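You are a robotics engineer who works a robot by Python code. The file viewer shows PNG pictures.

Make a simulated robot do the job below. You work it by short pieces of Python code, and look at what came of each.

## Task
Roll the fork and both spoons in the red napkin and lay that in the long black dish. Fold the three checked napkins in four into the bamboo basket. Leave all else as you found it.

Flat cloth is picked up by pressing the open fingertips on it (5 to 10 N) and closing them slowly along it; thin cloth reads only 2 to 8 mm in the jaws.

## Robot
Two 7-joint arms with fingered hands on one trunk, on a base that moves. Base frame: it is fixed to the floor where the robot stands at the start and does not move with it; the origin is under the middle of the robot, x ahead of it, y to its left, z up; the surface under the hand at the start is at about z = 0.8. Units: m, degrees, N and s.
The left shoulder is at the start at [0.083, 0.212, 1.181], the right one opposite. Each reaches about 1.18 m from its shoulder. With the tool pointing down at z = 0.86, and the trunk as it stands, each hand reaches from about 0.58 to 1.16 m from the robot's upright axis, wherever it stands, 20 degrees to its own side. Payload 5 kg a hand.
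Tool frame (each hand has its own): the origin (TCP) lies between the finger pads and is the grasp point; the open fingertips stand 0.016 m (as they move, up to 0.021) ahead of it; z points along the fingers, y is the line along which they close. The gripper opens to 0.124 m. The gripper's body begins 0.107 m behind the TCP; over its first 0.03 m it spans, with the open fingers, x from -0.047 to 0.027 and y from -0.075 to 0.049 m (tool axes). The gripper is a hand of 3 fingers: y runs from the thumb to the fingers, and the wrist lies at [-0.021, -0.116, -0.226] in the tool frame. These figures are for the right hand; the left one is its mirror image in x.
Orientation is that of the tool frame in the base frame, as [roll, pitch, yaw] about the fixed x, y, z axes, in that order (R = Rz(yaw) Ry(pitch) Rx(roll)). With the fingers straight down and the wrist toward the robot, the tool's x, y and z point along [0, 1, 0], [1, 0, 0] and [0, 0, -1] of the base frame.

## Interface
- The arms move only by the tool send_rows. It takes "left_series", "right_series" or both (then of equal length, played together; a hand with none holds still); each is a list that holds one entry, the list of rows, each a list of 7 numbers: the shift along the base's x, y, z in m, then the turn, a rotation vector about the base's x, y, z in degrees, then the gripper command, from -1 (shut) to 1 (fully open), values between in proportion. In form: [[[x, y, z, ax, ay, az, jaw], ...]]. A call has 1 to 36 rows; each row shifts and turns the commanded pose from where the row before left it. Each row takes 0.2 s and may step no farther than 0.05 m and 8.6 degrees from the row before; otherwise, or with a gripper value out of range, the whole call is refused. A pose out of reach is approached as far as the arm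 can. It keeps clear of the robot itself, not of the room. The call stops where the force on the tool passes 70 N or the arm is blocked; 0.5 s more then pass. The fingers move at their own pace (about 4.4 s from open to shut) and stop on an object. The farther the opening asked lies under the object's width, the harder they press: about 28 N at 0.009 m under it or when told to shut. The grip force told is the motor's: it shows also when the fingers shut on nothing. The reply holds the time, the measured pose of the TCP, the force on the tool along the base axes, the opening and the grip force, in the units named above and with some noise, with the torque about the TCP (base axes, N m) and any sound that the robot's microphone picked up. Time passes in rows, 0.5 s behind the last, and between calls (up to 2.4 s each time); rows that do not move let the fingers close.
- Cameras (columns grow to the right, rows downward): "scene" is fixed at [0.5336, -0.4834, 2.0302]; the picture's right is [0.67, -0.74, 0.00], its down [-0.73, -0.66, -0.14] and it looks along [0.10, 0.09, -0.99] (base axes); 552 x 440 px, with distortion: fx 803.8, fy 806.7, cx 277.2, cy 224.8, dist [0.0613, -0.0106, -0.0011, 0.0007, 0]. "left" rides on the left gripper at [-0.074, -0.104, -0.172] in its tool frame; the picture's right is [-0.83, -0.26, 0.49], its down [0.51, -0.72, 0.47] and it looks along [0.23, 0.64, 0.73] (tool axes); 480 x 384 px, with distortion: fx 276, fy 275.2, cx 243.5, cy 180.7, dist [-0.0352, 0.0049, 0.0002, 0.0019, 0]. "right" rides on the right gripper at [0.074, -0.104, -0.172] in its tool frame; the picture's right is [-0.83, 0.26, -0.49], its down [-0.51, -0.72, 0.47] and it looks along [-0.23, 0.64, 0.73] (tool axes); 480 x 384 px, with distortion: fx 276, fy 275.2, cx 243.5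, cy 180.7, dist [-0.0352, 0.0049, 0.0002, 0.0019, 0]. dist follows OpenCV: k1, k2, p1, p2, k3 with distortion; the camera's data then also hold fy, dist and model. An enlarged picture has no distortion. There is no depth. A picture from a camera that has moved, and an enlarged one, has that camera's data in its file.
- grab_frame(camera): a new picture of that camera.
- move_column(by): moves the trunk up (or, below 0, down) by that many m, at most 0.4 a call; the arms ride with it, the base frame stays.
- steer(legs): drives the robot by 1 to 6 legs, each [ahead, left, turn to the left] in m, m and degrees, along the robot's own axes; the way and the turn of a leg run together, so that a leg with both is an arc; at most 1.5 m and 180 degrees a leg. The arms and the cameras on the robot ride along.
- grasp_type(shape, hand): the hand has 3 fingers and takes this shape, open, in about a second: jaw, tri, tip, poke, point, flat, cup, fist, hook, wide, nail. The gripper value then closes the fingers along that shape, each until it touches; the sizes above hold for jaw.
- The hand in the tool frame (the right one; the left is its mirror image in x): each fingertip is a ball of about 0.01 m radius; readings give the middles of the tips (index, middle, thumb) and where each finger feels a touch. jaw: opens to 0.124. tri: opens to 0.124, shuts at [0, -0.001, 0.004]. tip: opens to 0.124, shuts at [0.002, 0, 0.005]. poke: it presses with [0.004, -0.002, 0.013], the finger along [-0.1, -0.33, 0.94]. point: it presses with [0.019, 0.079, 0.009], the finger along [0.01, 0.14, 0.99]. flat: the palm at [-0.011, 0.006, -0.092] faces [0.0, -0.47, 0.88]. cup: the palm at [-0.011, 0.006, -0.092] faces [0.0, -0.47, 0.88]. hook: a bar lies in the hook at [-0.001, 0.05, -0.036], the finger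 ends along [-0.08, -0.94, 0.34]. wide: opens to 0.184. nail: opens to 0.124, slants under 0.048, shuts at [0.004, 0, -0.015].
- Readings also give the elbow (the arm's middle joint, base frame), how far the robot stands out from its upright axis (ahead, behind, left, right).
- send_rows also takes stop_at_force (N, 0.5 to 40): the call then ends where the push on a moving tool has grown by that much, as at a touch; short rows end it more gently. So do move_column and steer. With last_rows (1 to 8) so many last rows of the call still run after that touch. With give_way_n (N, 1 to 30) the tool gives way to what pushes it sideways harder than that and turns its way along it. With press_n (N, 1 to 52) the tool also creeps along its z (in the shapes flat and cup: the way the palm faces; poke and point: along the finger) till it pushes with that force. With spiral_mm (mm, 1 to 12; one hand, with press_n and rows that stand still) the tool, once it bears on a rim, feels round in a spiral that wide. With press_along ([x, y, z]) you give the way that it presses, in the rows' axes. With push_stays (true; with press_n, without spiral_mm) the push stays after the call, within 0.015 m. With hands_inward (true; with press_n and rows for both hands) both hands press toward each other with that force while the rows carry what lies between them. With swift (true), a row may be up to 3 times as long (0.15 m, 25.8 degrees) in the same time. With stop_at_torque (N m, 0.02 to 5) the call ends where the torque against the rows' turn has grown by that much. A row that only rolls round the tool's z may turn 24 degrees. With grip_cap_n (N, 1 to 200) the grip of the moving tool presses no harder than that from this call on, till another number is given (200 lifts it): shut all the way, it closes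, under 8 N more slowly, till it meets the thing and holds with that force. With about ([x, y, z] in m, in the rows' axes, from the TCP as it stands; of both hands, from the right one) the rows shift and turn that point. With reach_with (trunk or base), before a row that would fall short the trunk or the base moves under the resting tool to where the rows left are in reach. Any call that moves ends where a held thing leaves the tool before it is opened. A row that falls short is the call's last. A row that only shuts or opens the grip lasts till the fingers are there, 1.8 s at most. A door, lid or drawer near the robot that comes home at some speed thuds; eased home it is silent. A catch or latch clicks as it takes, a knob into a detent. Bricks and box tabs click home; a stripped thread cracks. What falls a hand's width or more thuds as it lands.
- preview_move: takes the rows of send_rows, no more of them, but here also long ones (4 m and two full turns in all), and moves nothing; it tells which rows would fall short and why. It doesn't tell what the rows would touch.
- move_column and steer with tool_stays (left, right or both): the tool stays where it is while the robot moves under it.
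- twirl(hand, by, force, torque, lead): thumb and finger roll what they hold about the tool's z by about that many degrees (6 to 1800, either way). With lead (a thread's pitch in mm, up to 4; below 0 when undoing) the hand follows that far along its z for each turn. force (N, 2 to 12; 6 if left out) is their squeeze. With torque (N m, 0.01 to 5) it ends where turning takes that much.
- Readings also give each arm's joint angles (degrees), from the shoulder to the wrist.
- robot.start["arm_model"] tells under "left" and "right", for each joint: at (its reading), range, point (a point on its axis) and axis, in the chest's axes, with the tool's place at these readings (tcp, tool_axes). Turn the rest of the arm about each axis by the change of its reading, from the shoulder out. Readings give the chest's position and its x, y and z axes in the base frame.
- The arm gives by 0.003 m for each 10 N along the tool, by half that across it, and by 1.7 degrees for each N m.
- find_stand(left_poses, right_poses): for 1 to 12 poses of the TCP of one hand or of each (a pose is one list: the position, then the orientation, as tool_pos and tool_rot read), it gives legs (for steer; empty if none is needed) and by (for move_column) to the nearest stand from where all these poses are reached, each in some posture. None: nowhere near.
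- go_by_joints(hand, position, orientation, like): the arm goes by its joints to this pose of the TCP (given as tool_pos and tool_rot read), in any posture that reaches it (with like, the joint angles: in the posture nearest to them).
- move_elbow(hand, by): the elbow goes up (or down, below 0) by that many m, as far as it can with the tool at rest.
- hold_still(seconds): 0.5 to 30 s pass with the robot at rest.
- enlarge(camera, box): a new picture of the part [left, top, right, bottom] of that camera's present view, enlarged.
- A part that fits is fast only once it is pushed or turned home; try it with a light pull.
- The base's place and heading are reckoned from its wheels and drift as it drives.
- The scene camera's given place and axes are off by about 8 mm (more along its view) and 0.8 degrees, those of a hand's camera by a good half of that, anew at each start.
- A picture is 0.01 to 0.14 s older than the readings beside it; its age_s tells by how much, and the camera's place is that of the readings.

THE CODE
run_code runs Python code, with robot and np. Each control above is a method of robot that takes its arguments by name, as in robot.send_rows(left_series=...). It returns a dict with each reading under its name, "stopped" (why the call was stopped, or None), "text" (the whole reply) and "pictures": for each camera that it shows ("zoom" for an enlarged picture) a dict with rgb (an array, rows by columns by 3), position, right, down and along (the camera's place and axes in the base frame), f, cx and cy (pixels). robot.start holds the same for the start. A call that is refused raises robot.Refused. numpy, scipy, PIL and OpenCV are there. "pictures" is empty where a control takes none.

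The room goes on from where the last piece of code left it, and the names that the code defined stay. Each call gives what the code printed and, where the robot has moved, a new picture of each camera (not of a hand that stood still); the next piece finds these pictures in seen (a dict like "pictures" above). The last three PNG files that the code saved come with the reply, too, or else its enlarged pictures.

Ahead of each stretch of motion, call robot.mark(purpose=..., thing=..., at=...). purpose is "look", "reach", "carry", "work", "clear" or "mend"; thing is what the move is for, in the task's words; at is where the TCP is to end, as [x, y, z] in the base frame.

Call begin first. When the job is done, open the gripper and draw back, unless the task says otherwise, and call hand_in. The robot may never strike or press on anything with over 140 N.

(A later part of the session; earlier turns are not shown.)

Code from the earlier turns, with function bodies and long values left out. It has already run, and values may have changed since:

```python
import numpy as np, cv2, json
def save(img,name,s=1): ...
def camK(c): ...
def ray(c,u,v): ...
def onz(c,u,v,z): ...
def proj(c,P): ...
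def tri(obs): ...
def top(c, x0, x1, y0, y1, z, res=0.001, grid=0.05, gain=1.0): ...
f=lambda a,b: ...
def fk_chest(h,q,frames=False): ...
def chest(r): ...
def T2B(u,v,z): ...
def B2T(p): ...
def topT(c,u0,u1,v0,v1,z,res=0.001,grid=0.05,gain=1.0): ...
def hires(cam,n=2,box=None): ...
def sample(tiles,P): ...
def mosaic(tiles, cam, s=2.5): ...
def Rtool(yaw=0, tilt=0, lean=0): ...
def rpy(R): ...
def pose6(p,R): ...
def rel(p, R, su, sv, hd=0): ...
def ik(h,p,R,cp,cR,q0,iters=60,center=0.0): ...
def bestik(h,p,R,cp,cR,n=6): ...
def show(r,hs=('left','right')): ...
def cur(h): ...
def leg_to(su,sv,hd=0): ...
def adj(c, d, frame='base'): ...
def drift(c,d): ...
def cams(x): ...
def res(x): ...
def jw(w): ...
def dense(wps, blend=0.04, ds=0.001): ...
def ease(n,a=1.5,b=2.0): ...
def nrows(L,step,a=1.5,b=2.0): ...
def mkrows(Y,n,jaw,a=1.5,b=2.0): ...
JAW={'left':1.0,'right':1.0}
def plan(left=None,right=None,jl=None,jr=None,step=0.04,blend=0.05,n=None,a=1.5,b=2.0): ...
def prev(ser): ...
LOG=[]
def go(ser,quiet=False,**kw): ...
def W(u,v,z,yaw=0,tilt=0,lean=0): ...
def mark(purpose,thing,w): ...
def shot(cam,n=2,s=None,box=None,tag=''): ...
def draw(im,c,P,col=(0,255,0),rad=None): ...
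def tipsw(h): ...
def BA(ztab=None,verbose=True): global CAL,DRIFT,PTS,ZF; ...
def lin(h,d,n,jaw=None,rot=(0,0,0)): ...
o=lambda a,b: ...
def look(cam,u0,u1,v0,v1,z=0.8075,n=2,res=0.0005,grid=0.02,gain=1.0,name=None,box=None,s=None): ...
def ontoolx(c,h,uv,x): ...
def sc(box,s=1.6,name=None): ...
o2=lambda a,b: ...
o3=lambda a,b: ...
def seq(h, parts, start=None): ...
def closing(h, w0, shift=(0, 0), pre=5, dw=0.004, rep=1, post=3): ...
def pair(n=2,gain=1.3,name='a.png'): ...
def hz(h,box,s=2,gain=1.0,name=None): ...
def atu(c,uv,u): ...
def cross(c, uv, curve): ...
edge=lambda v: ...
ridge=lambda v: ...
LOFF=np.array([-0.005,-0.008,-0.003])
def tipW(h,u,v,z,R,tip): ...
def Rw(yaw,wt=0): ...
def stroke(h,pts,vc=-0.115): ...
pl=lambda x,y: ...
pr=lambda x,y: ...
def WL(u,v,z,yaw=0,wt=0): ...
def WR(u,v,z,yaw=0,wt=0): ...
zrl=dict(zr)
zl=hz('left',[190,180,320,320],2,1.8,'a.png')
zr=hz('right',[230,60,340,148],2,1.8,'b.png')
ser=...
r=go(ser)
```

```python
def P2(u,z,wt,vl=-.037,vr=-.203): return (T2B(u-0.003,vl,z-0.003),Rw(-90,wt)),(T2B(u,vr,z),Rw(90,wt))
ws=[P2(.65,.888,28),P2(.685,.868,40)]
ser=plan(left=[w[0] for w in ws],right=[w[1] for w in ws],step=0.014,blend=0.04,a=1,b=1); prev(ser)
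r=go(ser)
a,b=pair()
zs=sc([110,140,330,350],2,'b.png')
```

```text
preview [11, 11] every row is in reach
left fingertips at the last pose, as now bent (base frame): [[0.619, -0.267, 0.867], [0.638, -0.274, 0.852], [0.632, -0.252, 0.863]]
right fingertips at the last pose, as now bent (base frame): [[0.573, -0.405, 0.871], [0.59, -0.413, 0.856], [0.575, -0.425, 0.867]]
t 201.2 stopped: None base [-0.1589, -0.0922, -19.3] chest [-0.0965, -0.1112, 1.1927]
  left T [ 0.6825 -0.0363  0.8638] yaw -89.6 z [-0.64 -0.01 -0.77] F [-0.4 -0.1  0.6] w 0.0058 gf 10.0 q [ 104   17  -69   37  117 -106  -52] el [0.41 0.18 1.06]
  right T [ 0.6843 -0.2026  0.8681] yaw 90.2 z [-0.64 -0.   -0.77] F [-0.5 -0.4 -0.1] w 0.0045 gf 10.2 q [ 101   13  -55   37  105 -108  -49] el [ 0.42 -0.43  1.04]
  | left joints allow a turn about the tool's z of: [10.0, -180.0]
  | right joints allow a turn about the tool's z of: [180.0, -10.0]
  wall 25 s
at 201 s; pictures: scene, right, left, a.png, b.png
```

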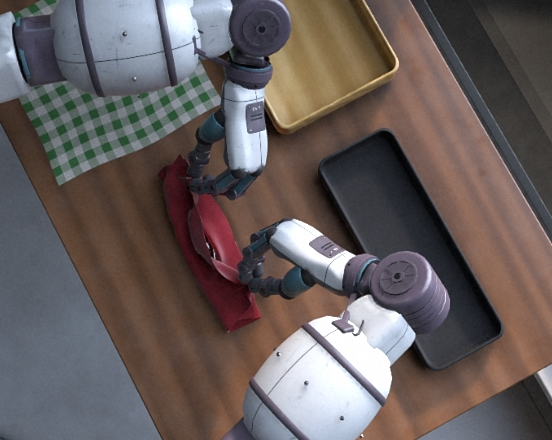

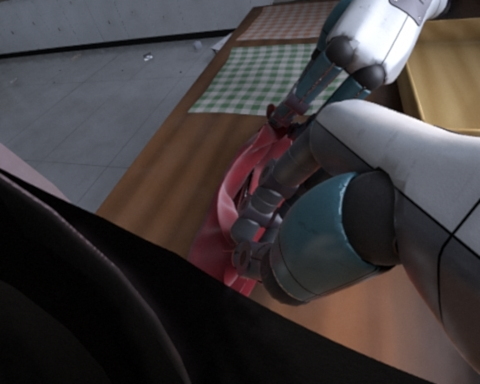

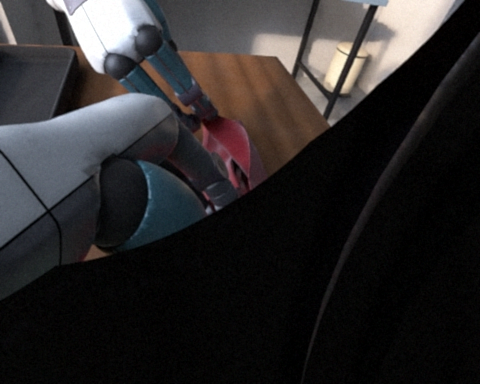

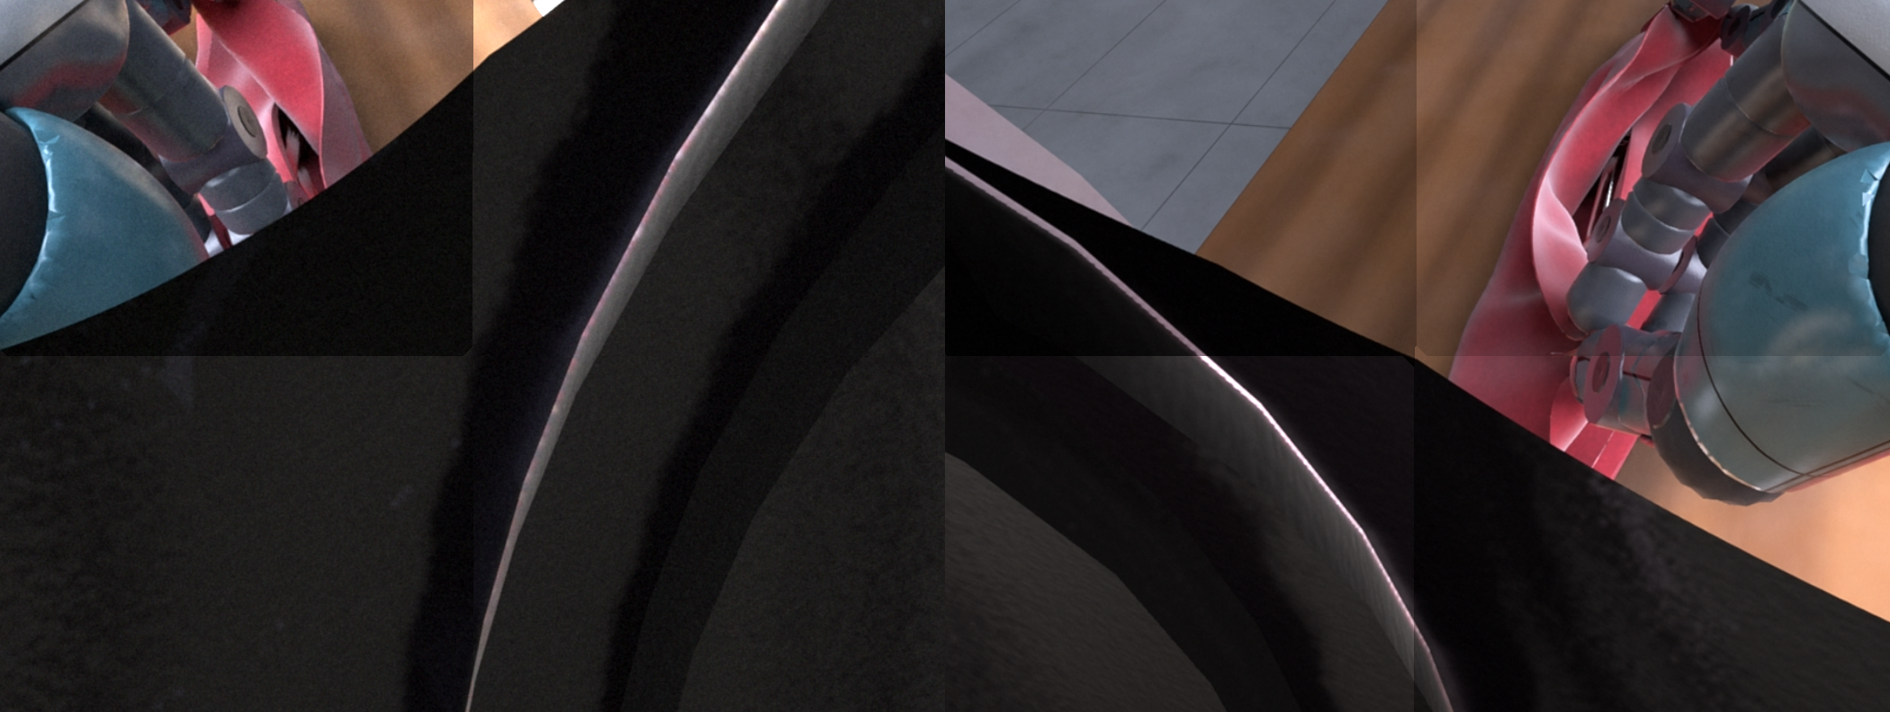

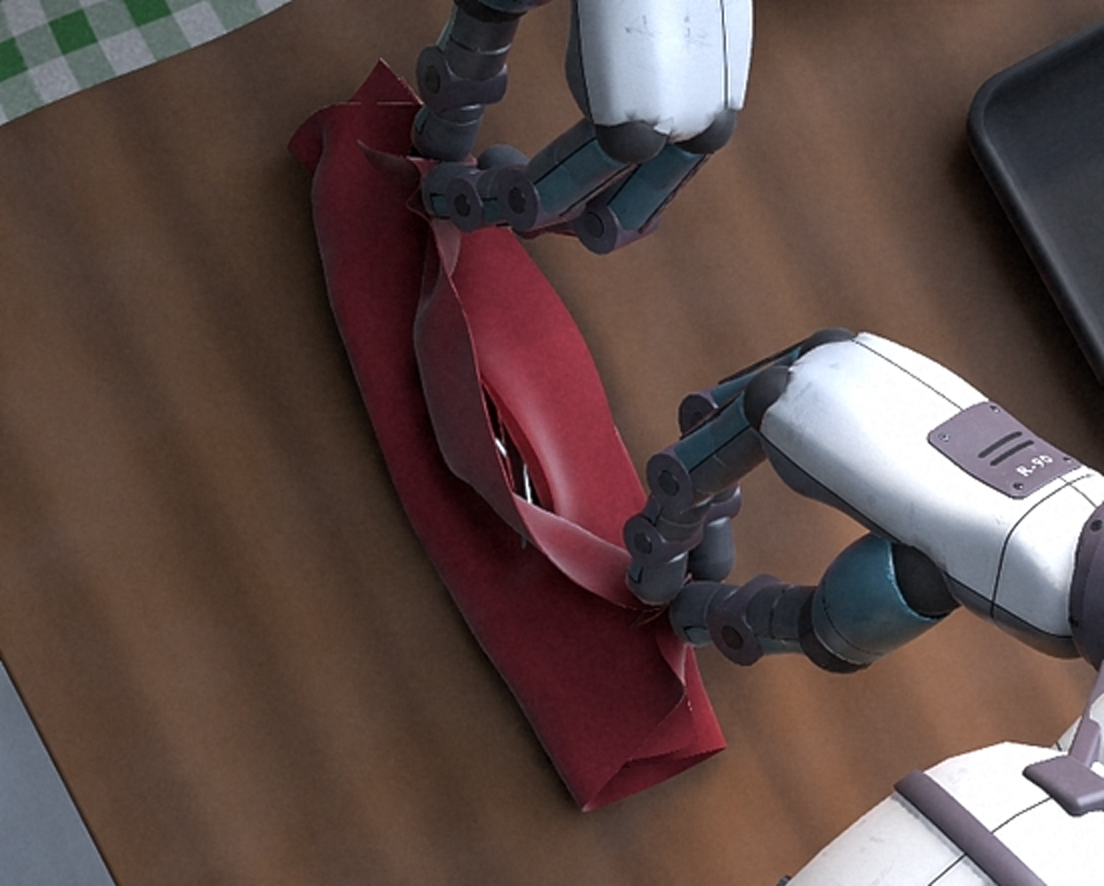

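```python
print(JAW, cur('left'), cur('right'))
```

```text
{'left': -1.0, 'right': -1.0} (array([ 0.6317, -0.2609,  0.8638]), array([[ 0.72387286, -0.32615729, -0.60797163],
       [-0.25066345, -0.94531457,  0.20868204],
       [-0.64278761,  0.001337  , -0.76604328]])) (array([ 0.5781, -0.4184,  0.8681]), array([[-7.25548805e-01,  3.28866647e-01, -6.04504475e-01],
       [ 2.52662826e-01,  9.44376370e-01,  2.10510730e-01],
       [ 6.40109699e-01, -9.71445147e-17, -7.68283524e-01]]))
at 201 s; pictures: none, as the robot has not moved
```

```python
z=sc([70,130,330,380],1.6,'a.png')
l=shot('left',2); r=shot('right',2)
save(np.concatenate([l['rgb'],r['rgb']],1),'b.png',1.6)
c,im=look('scene',0.50,0.86,-0.32,0.08,z=0.83,box=[70,130,330,380],s=4,name='c.png')
print(tipsw('left'),tipsw('right'))
for h in ('left','right'): print([B2T(t).round(4) for t in tipsw(h)])
```

```text
[array([ 0.61934261, -0.26541327,  0.86611201]), array([ 0.63845569, -0.27361545,  0.8513193 ]), array([ 0.63328357, -0.25150481,  0.86223069])] [array([ 0.57267135, -0.40443809,  0.87112073]), array([ 0.58957679, -0.41297243,  0.85522037]), array([ 0.57452891, -0.42382748,  0.86681948])]
[array([ 0.6723, -0.0446,  0.8661]), array([ 0.6931, -0.046 ,  0.8513]), array([ 0.6809, -0.0269,  0.8622])]
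[array([ 0.6745, -0.1913,  0.8711]), array([ 0.6933, -0.1937,  0.8552]), array([ 0.6827, -0.2089,  0.8668])]
at 201 s; pictures: a.png, c.png
```

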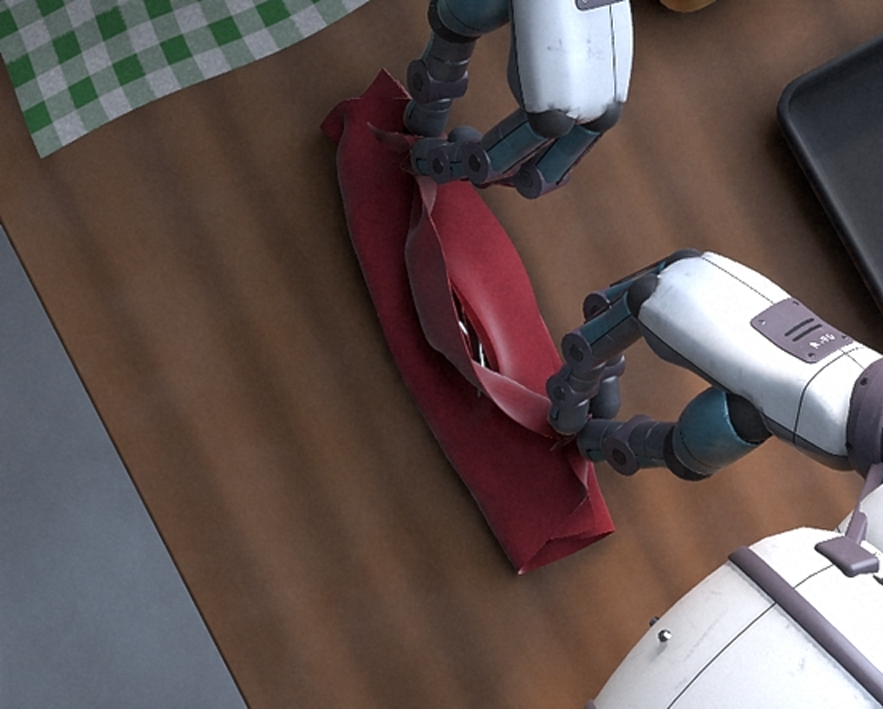

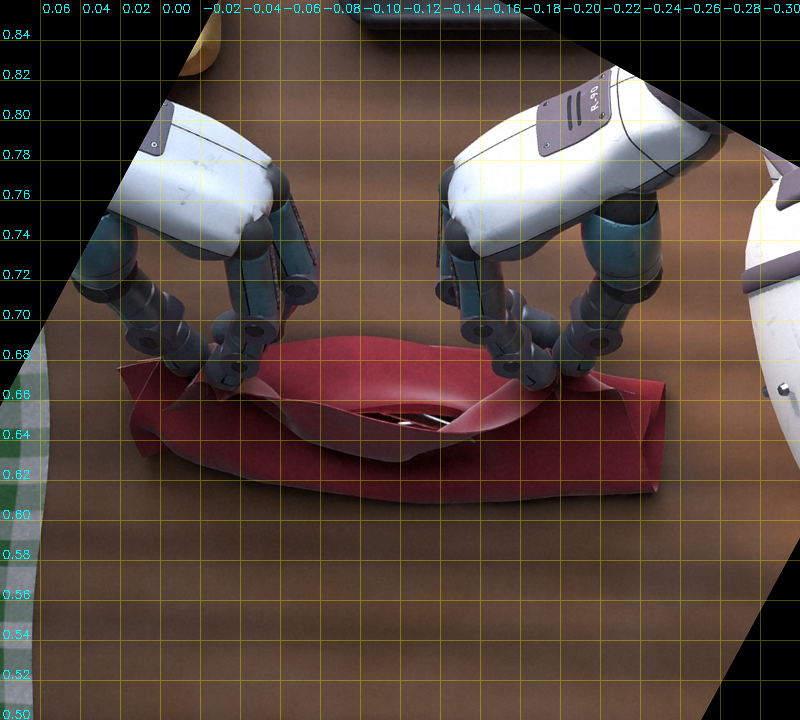

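```python
for r in LOG[-12:]:
    print(r['time_s'],B2T(r['left_tool_pos']).round(4),r['left_grip_width'],B2T(r['left_force']).round(1),'|',B2T(r['right_tool_pos']).round(4),r['right_grip_width'],B2T(r['right_force']).round(1),r['stopped'])
z=sc([165,160,275,320],2.0,'a.png')
L,R=P2(0.705,0.868,25,-.028,-.211)
ser=plan([L],[R],step=0.008); prev(ser)
```

```text
156.2 [ 0.5958 -0.0016  0.8317] 0.0691 [-0.   0.3  0.3] | [ 0.6004 -0.2383  0.8344] 0.0698 [0.4 0.4 0.6] None
159.9 [ 0.5077 -0.0096  0.8469] 0.0307 [0.3 0.2 0. ] | [ 0.511  -0.2212  0.8492] 0.0301 [0.2 0.5 0. ] None
161.3 [ 0.5125 -0.0105  0.8212] 0.0307 [-0.1  0.1  0.1] | [ 0.5142 -0.2207  0.8249] 0.0301 [0.4 0.1 0. ] None
165.3 [ 0.5145 -0.0265  0.8153] 0.0086 [ 0.3 -0.5  6.1] | [ 0.5151 -0.2058  0.8182] 0.0096 [ 0.4 -1.   7.4] None
166.6 [ 0.52   -0.0241  0.834 ] 0.0013 [0.1 0.3 0. ] | [ 0.52   -0.2062  0.8365] 0.0054 [ 0.  -0.1  0.2] stopped in row 5 (left hand): the held thing left the tool; the commanded pose is now the measured one
169.6 [ 0.5204 -0.0258  0.8216] 0.0358 [-0.2  0.2  0. ] | [ 0.5199 -0.2061  0.8363] 0.0045 [ 0.   0.2 -0.1] None
174.0 [ 0.5204 -0.0446  0.8157] 0.0054 [-1.3  1.9  9. ] | [ 0.5192 -0.2061  0.8363] 0.0045 [-0.1  0.2  0. ] None
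175.4 [ 0.5253 -0.0441  0.8348] 0.0003 [0.  0.2 0. ] | [ 0.52   -0.2063  0.8361] 0.0045 [-0.   0.4  0. ] stopped in row 5 (left hand): the held thing left the tool; the commanded pose is now the measured one
187.8 [ 0.5222 -0.033   0.8209] 0.0323 [-0.1  0.1  0.2] | [ 0.5201 -0.1978  0.836 ] 0.0045 [-0.   0.1 -0.1] None
194.8 [ 0.5228 -0.0401  0.8161] 0.0061 [0.2 1.1 4.7] | [ 0.5196 -0.1976  0.8365] 0.0045 [-0.   0.1 -0.1] None
198.3 [ 0.6052 -0.0401  0.8874] 0.0061 [0.1 0.3 0. ] | [ 0.6072 -0.2002  0.8914] 0.0045 [-0.2  0.  -0.2] None
201.2 [ 0.6825 -0.0363  0.8638] 0.0058 [-0.4 -0.1  0.6] | [ 0.6843 -0.2026  0.8681] 0.0045 [-0.5 -0.4 -0.1] None
preview [13, 13] every row is in reach
left fingertips at the last pose, as now bent (base frame): [[0.64, -0.265, 0.866], [0.662, -0.274, 0.856], [0.655, -0.252, 0.863]]
right fingertips at the last pose, as now bent (base frame): [[0.59, -0.42, 0.869], [0.609, -0.429, 0.858], [0.592, -0.439, 0.867]]
at 201 s; pictures: scene, a.png
```

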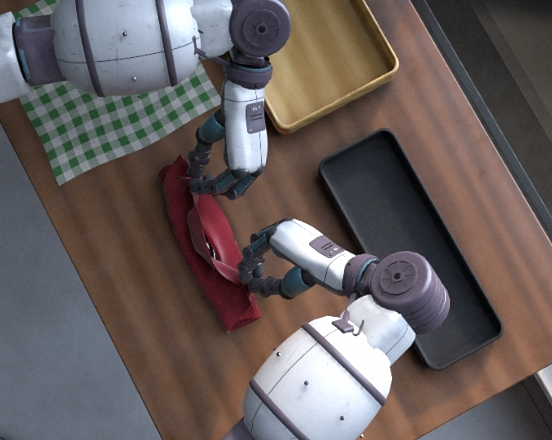

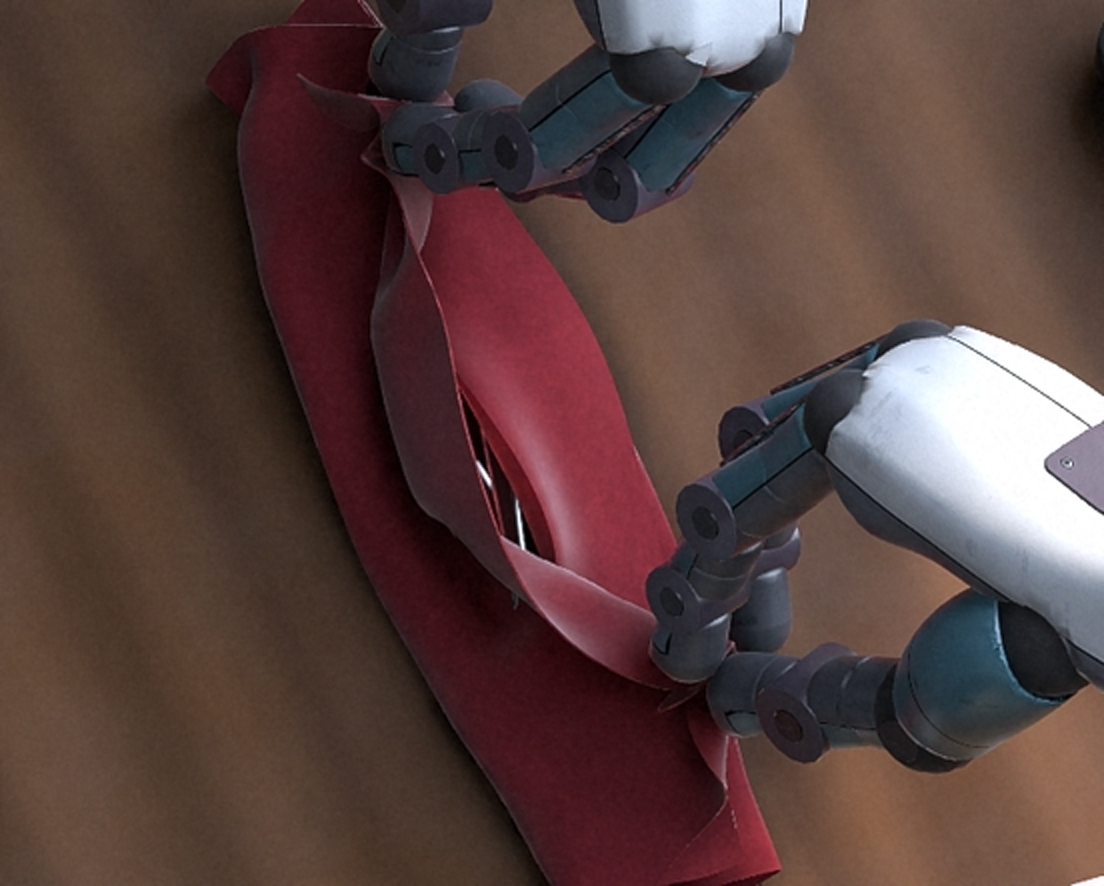

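```python
L,R=P2(0.703,0.868,27,-.027,-.212)
mark('work','red napkin',R)
ser=plan([L],[R],step=0.008)
r=go(ser)
z=sc([70,130,330,380],1.6,'a.png')
c,im=look('scene',0.56,0.80,-0.30,0.06,z=0.83,box=[70,130,330,380],s=4,res=0.0004,name='c.png')
```

```text
t 204.0 stopped: None base [-0.1589, -0.0923, -19.3] chest [-0.0966, -0.1113, 1.1927]
  left T [ 0.699  -0.0273  0.8651] yaw -90.2 z [-0.46 -0.   -0.89] F [-0.3 -0.1  0.2] w 0.0061 gf 9.9 q [104  22 -68  48 112 -97 -55] el [0.4  0.23 1.06]
  right T [ 0.7036 -0.2117  0.8686] yaw 90.4 z [-0.46  0.   -0.89] F [-0.7 -0.1 -0.2] w 0.0045 gf 9.6 q [ 100   18  -54   47  101 -101  -52] el [ 0.41 -0.46  1.03]
  | left joints allow a turn about the tool's z of: [20.0, -200.0]
  | right joints allow a turn about the tool's z of: [190.0, -20.0]
  wall 23 s
at 206 s; pictures: scene, right, left, a.png, c.png
```

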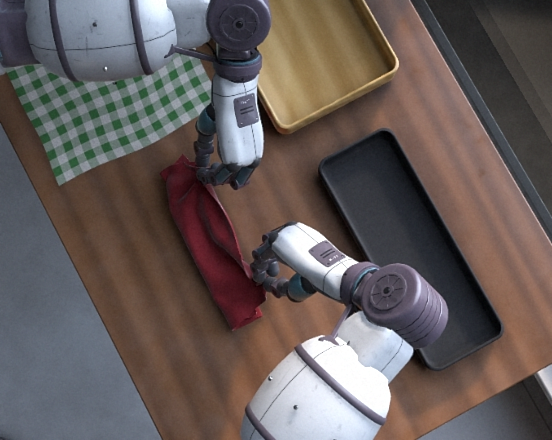

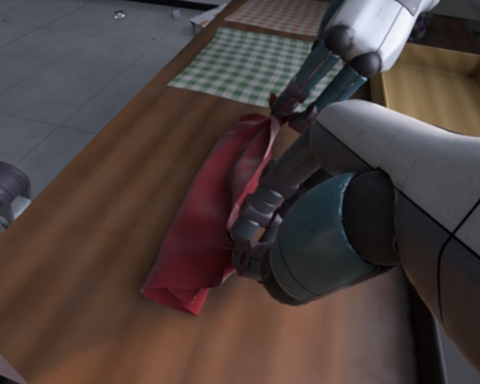

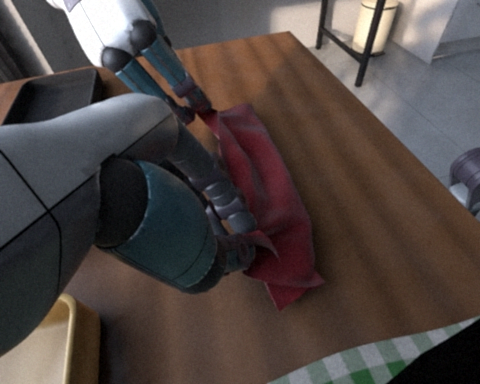

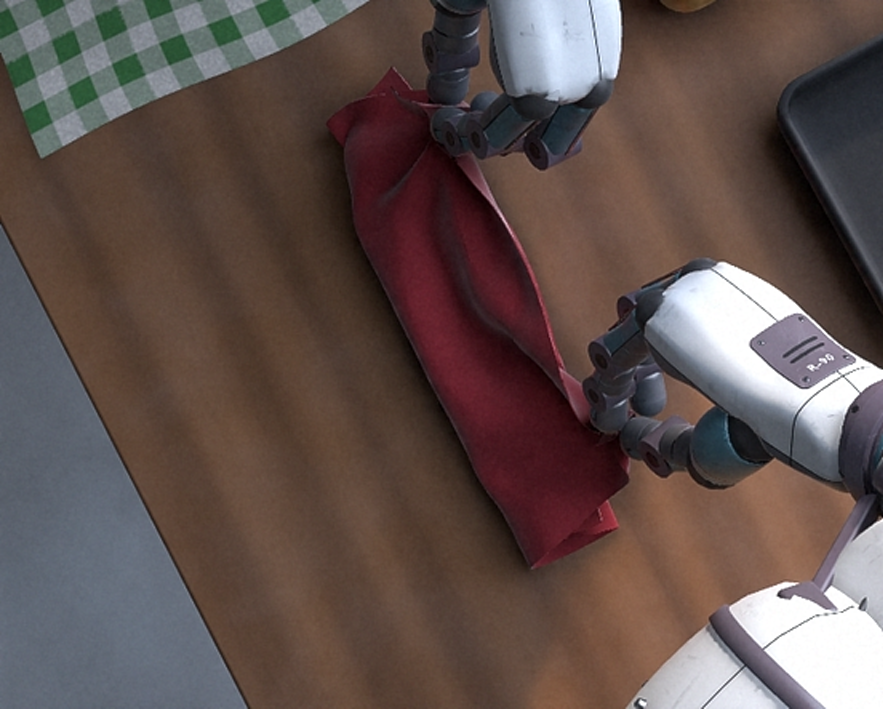

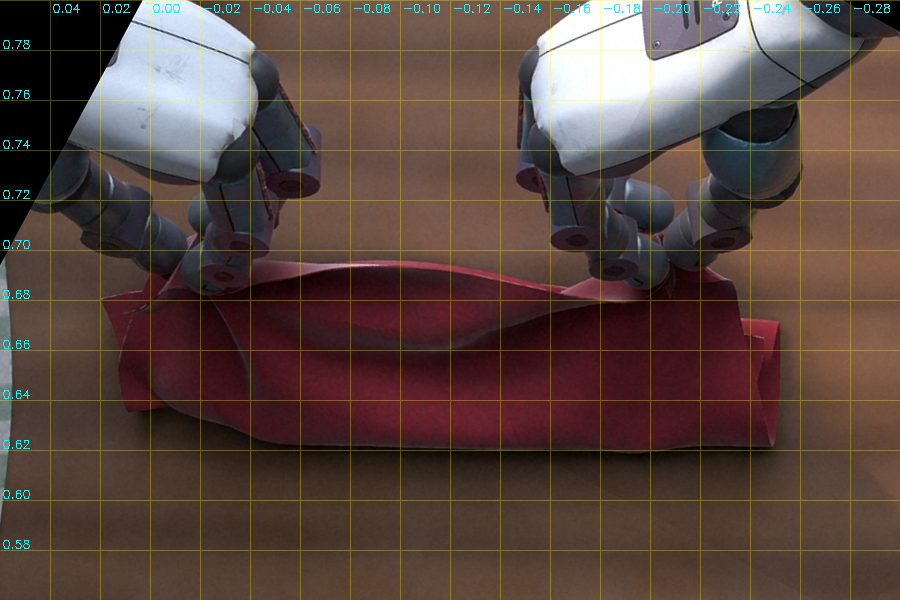

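```python
L,R=P2(0.731,0.846,18,-.025,-.214)
mark('work','red napkin',R)
L1,R1=P2(0.72,0.861,22,-.026,-.213)
ser=plan([L1,L],[R1,R],step=0.007,blend=0.01)
r=go(ser)
z=sc([70,130,330,380],1.6,'a.png')
c,im=look('scene',0.56,0.80,-0.30,0.06,z=0.825,box=[70,130,330,380],s=4,res=0.0004,name='c.png')
```

```text
t 208.9 stopped: None base [-0.1589, -0.0923, -19.3] chest [-0.0965, -0.1114, 1.1933]
  left T [ 0.7282 -0.0252  0.8433] yaw -90.2 z [-0.31  0.   -0.95] F [-0.3 -0.   0.5] w 0.0054 gf 9.8 q [104  23 -69  49 109 -90 -61] el [0.4  0.23 1.06]
  right T [ 0.7306 -0.2136  0.8464] yaw 89.9 z [-0.31  0.   -0.95] F [-0.4 -0.1 -0.1] w 0.0042 gf 10.7 q [100  19 -56  49  98 -94 -58] el [ 0.4  -0.47  1.03]
  | left joints allow a turn about the tool's z of: [30.0, -210.0]
  | right joints allow a turn about the tool's z of: [200.0, -30.0]
  wall 26 s
at 209 s; pictures: scene, right, left, a.png, c.png
```

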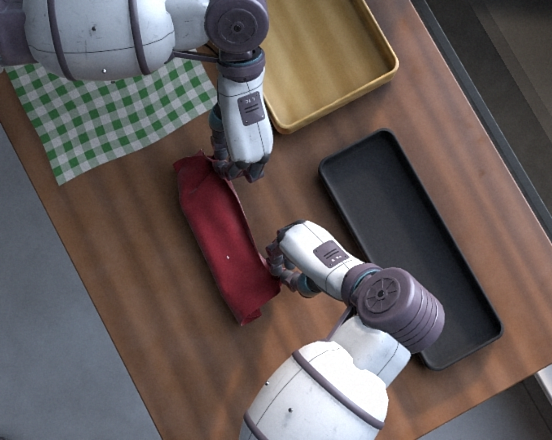

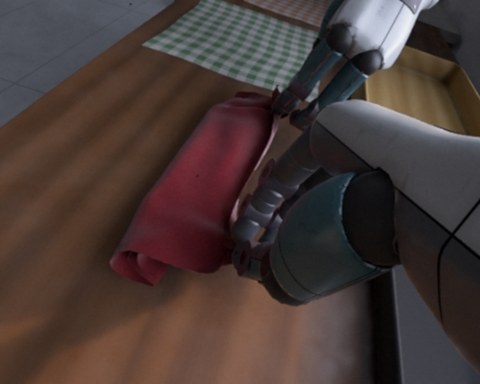

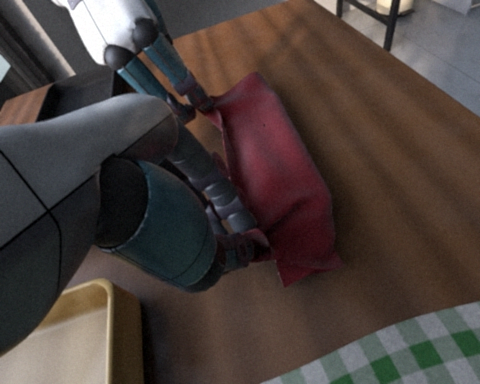

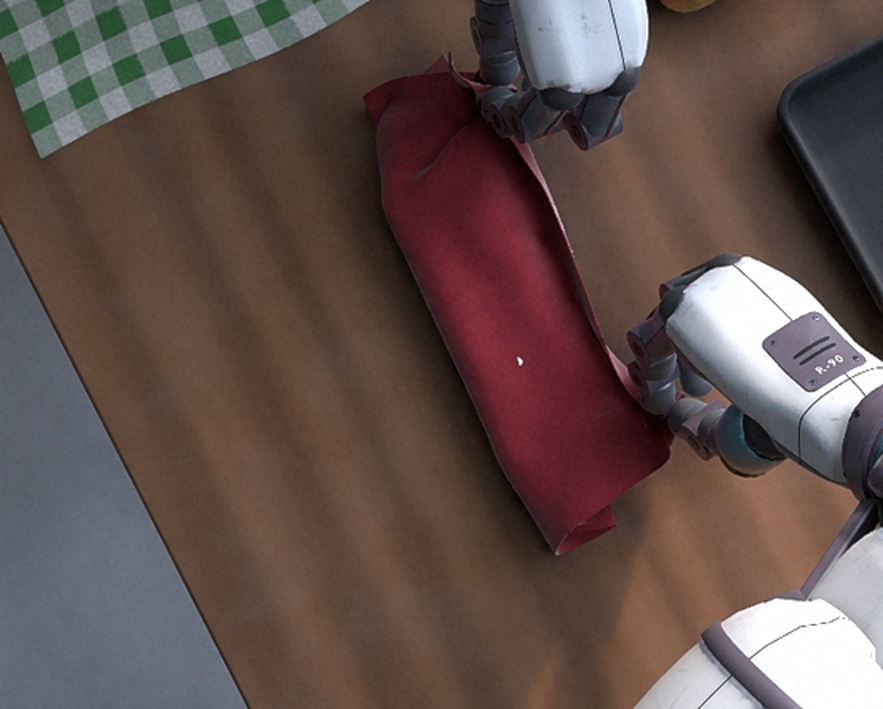

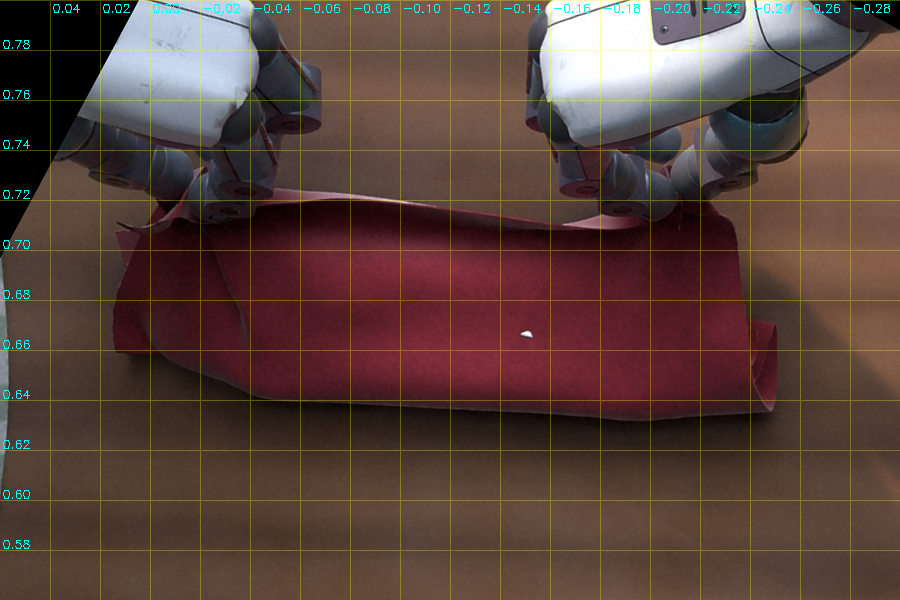

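```python
a=hz('right',[90,180,260,316],1.2,1.7); b=hz('left',[220,170,390,306],1.2,1.7)
print(a['rgb'].shape)
save(np.concatenate([a['rgb'],b['rgb']],1),'a.png')
z=sc([195,225,285,335],2.0,'b.png')
```

```text
(461, 576, 3)
at 209 s; pictures: a.png, b.png
```

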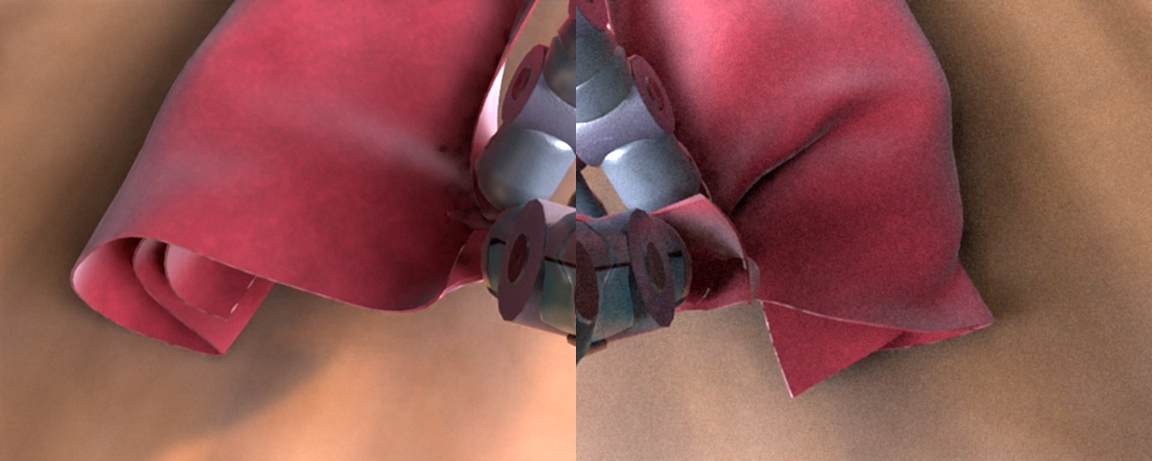

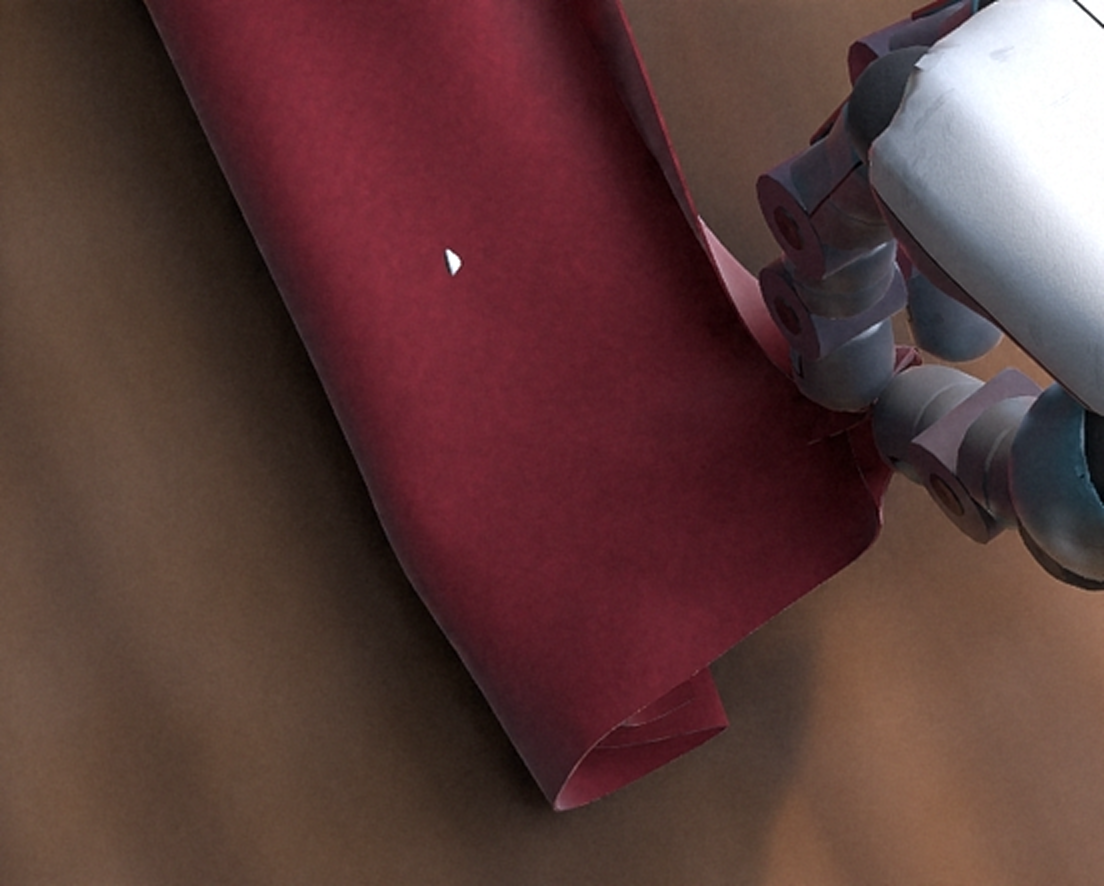

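```python
L,R=P2(0.729,0.828,10,-.025,-.214)
mark('work','red napkin',R)
ser=plan([L],[R],step=0.007)
for h in ('left','right'):
    ser[h+'_series'][0]+=lin(h,(0,0,0),3,jw(0.016))+lin(h,(0,0,0),3,jw(0.03))
r=go(ser)
L2,R2=P2(0.735,0.868,5,-.025,-.214)
mark('clear','red napkin',R2)
ser=plan([L2],[R2],step=0.012,jl=jw(0.04),jr=jw(0.04))
r=go(ser)
z=sc([70,130,330,380],1.6,'a.png')
c,im=look('scene',0.56,0.80,-0.30,0.06,z=0.82,box=[70,130,330,380],s=4,res=0.0004,name='c.png')
```

```text
t 213.0 stopped: None base [-0.1589, -0.0923, -19.3] chest [-0.0967, -0.1116, 1.1933]
  left T [ 0.7266 -0.0255  0.8254] yaw -89.9 z [-0.18 -0.   -0.98] F [-0.1  0.1  0.2] w 0.0298 gf 0.0 q [101  27 -68  59 106 -82 -61] el [0.38 0.27 1.05]
  right T [ 0.7287 -0.2145  0.8274] yaw 89.8 z [-0.18  0.   -0.98] F [ 0.1 -0.1 -0.1] w 0.031 gf 0.0 q [ 96  23 -55  59  94 -87 -58] el [ 0.38 -0.5   1.01]
  | left joints allow a turn about the tool's z of: [50.0, -230.0]
  | right joints allow a turn about the tool's z of: [220.0, -50.0]
  wall 46 s
t 214.5 stopped: None base [-0.1589, -0.0923, -19.3] chest [-0.0968, -0.1116, 1.1926]
  left T [ 0.731  -0.0246  0.8647] yaw -89.9 z [-0.09 -0.   -1.  ] F [-0.1 -0.1  0.1] w 0.039 gf 0.2 q [103  30 -68  65 105 -80 -59] el [0.38 0.29 1.06]
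  right T [ 0.7351 -0.2141  0.8676] yaw 89.8 z [-0.09 -0.   -1.  ] F [ 0.   0.  -0.2] w 0.041 gf 0.1 q [ 97  24 -54  64  93 -86 -56] el [ 0.38 -0.52  1.02]
  | left joints allow a turn about the tool's z of: [70.0, -230.0]
  | right joints allow a turn about the tool's z of: [240.0, -60.0]
  wall 11 s
at 215 s; pictures: scene, right, left, a.png, c.png
```

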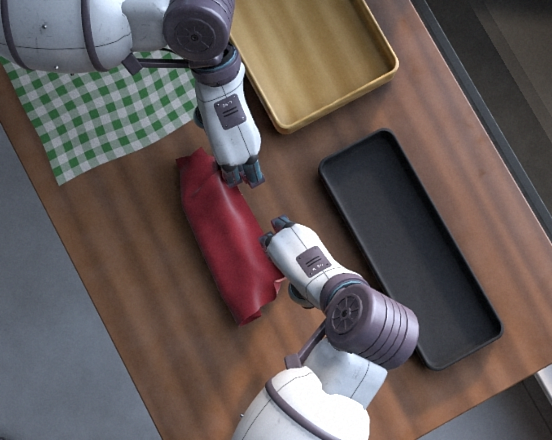

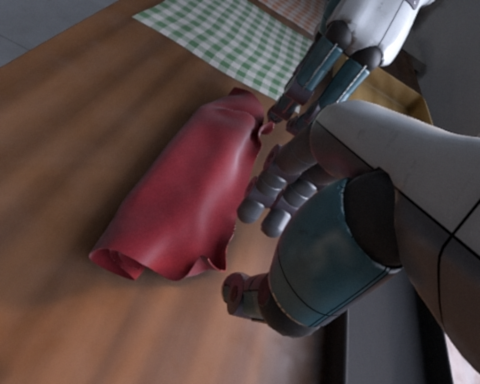

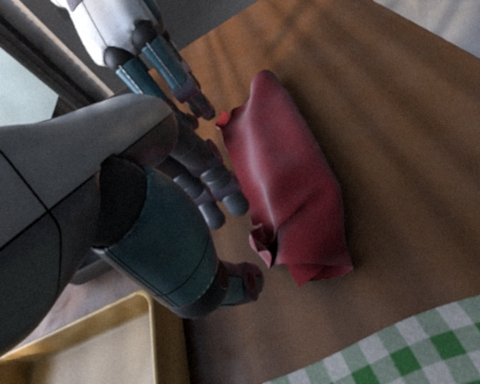

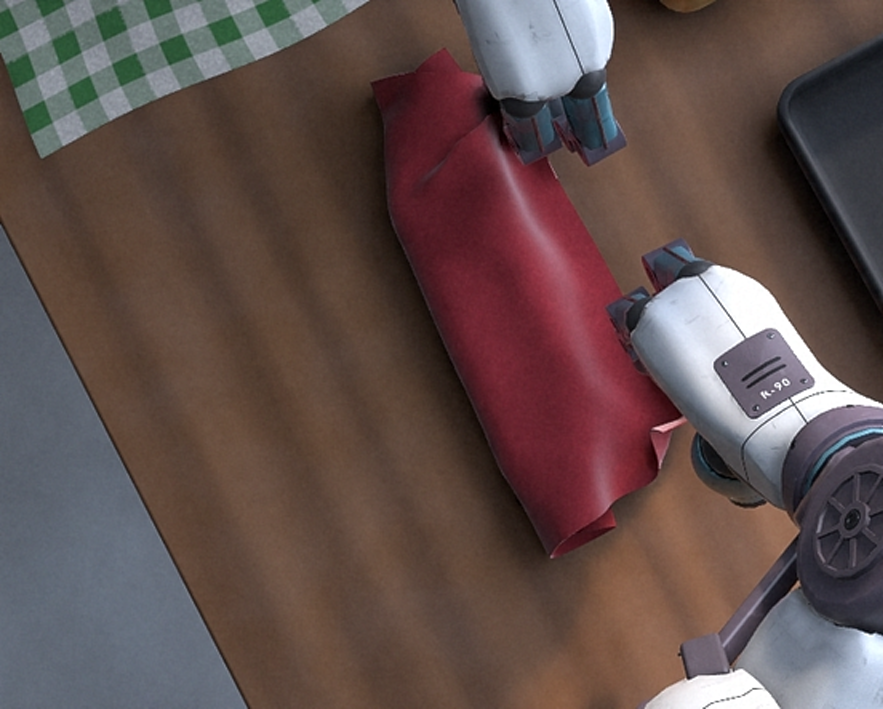

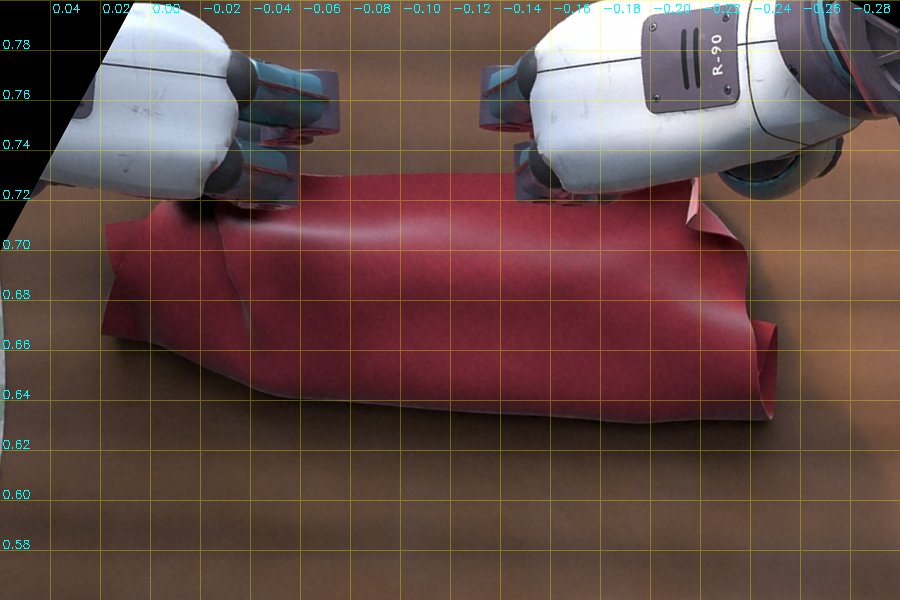

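```python
tab={}
for r_ in LOG:
    for h in ('right',):
        w=r_[h+'_grip_width']; t=np.array(r_[h+'_fingertips'])
        tab[round(w,2)]=tab.get(round(w,2),[])+[t]
for k in sorted(tab): print(k,len(tab[k]),tab[k][-1].tolist())
def GR(u,v,z,yaw=6,tilt=0,lean=12): return (T2B(u,v,z),Rtool(yaw,tilt,lean))
def GL(u,v,z,yaw=6,tilt=0,lean=12): return (T2B(*(np.array([u,v,z])+LOFF)),Rtool(-yaw,tilt,-lean))
ser=plan([GL(0.70,-0.03,0.89,45,0,6),GL(0.676,-0.072,0.87),GL(0.676,-0.072,0.825)],[GR(0.70,-0.215,0.89,45,0,6),GR(0.668,-0.178,0.87),GR(0.668,-0.178,0.825)],jl=jw(0.085),jr=jw(0.085)); prev(ser)
ser=plan([GL(0.70,-0.03,0.89,45,0,6),GL(0.676,-0.072,0.87),GL(0.676,-0.072,0.825),GL(0.7,-0.09,0.9),GL(0.91,-0.222,0.83)],[GR(0.70,-0.215,0.89,45,0,6),GR(0.668,-0.178,0.87),GR(0.668,-0.178,0.825),GR(0.7,-0.196,0.9),GR(0.91,-0.328,0.83)],jl=jw(0.085),jr=jw(0.085),step=0.05,a=0,b=0); prev(ser)
```

```text
0.0 28 [[0.0094, 0.0114, 0.0039], [-0.0152, 0.0089, 0.0041], [0.0004, -0.0063, 0.002]]
0.01 5 [[0.0072, 0.0117, 0.0037], [-0.0147, 0.01, 0.0035], [0.0002, -0.0069, 0.0025]]
0.02 9 [[0.0047, 0.02, -0.0138], [-0.0117, -0.0052, -0.0571], [0.0029, -0.021, -0.017]]
0.03 11 [[0.0095, 0.0256, 0.0045], [-0.0146, 0.0244, 0.0045], [-0.0005, -0.0262, 0.0024]]
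0.04 3 [[0.0085, 0.0307, 0.0052], [-0.0146, 0.0305, 0.0052], [-0.0001, -0.0307, 0.0029]]
0.07 4 [[0.0087, 0.0443, 0.0042], [-0.015, 0.0453, 0.0048], [0.0001, -0.0464, 0.004]]
preview [15, 15] every row is in reach
left fingertips at the last pose, as now bent (base frame): [[0.629, -0.32, 0.819], [0.64, -0.298, 0.814], [0.578, -0.286, 0.819]]
right fingertips at the last pose, as now bent (base frame): [[0.603, -0.387, 0.822], [0.597, -0.41, 0.817], [0.542, -0.382, 0.822]]
preview [17, 17] every row is in reach
left fingertips at the last pose, as now bent (base frame): [[0.8, -0.539, 0.824], [0.811, -0.518, 0.819], [0.75, -0.505, 0.824]]
right fingertips at the last pose, as now bent (base frame): [[0.781, -0.609, 0.827], [0.776, -0.632, 0.822], [0.721, -0.604, 0.827]]
at 215 s; pictures: scene
```

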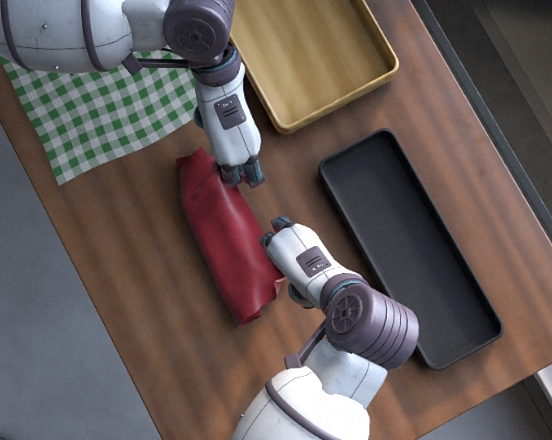

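```python
def GR(u,v,z,yaw=7,tilt=0,lean=9): return (T2B(u,v,z),Rtool(yaw,tilt,lean))
def GL(u,v,z,yaw=7,tilt=0,lean=9): return (T2B(*(np.array([u,v,z])+LOFF)),Rtool(-yaw,tilt,-lean))
ser=plan([GL(0.705,-0.035,0.885,48,0,5),GL(0.677,-0.070,0.862,tilt=-3)],[GR(0.70,-0.21,0.885,48,0,5),GR(0.665,-0.178,0.862,tilt=-3)],jl=jw(0.09),jr=jw(0.09),blend=0.04)
r=prev(ser)
if 'every row is in reach' in r['text']:
    mark('reach','red napkin with the fork and spoons',GR(0.665,-0.178,0.824))
    r=go(ser)
    z=sc([70,130,330,380],1.6,'a.png')
```

```text
preview [14, 14] every row is in reach
left fingertips at the last pose, as now bent (base frame): [[0.63, -0.319, 0.857], [0.642, -0.297, 0.853], [0.581, -0.284, 0.854]]
right fingertips at the last pose, as now bent (base frame): [[0.6, -0.386, 0.86], [0.595, -0.409, 0.856], [0.539, -0.382, 0.858]]
t 217.8 stopped: None base [-0.1589, -0.0923, -19.3] chest [-0.0967, -0.1118, 1.1929]
  left T [ 0.6732 -0.0781  0.8595] yaw -7.0 z [ 0.03 -0.16 -0.99] F [0. 0. 0.] w 0.089 gf 0.0 q [ 97  41 -73 107  44 -67  62] el [0.32 0.37 1.04]
  right T [ 0.6648 -0.1785  0.8624] yaw 7.1 z [ 0.04  0.16 -0.99] F [ 0.3 -0.3 -0.2] w 0.0864 gf 0.2 q [ 84  35 -56 108  37 -76  54] el [ 0.3  -0.6   0.95]
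  | left joints allow a turn about the tool's z of: [210.0, -120.0]
  | right joints allow a turn about the tool's z of: [120.0, -210.0]
  wall 3 s
at 218 s; pictures: scene, right, left, a.png
```

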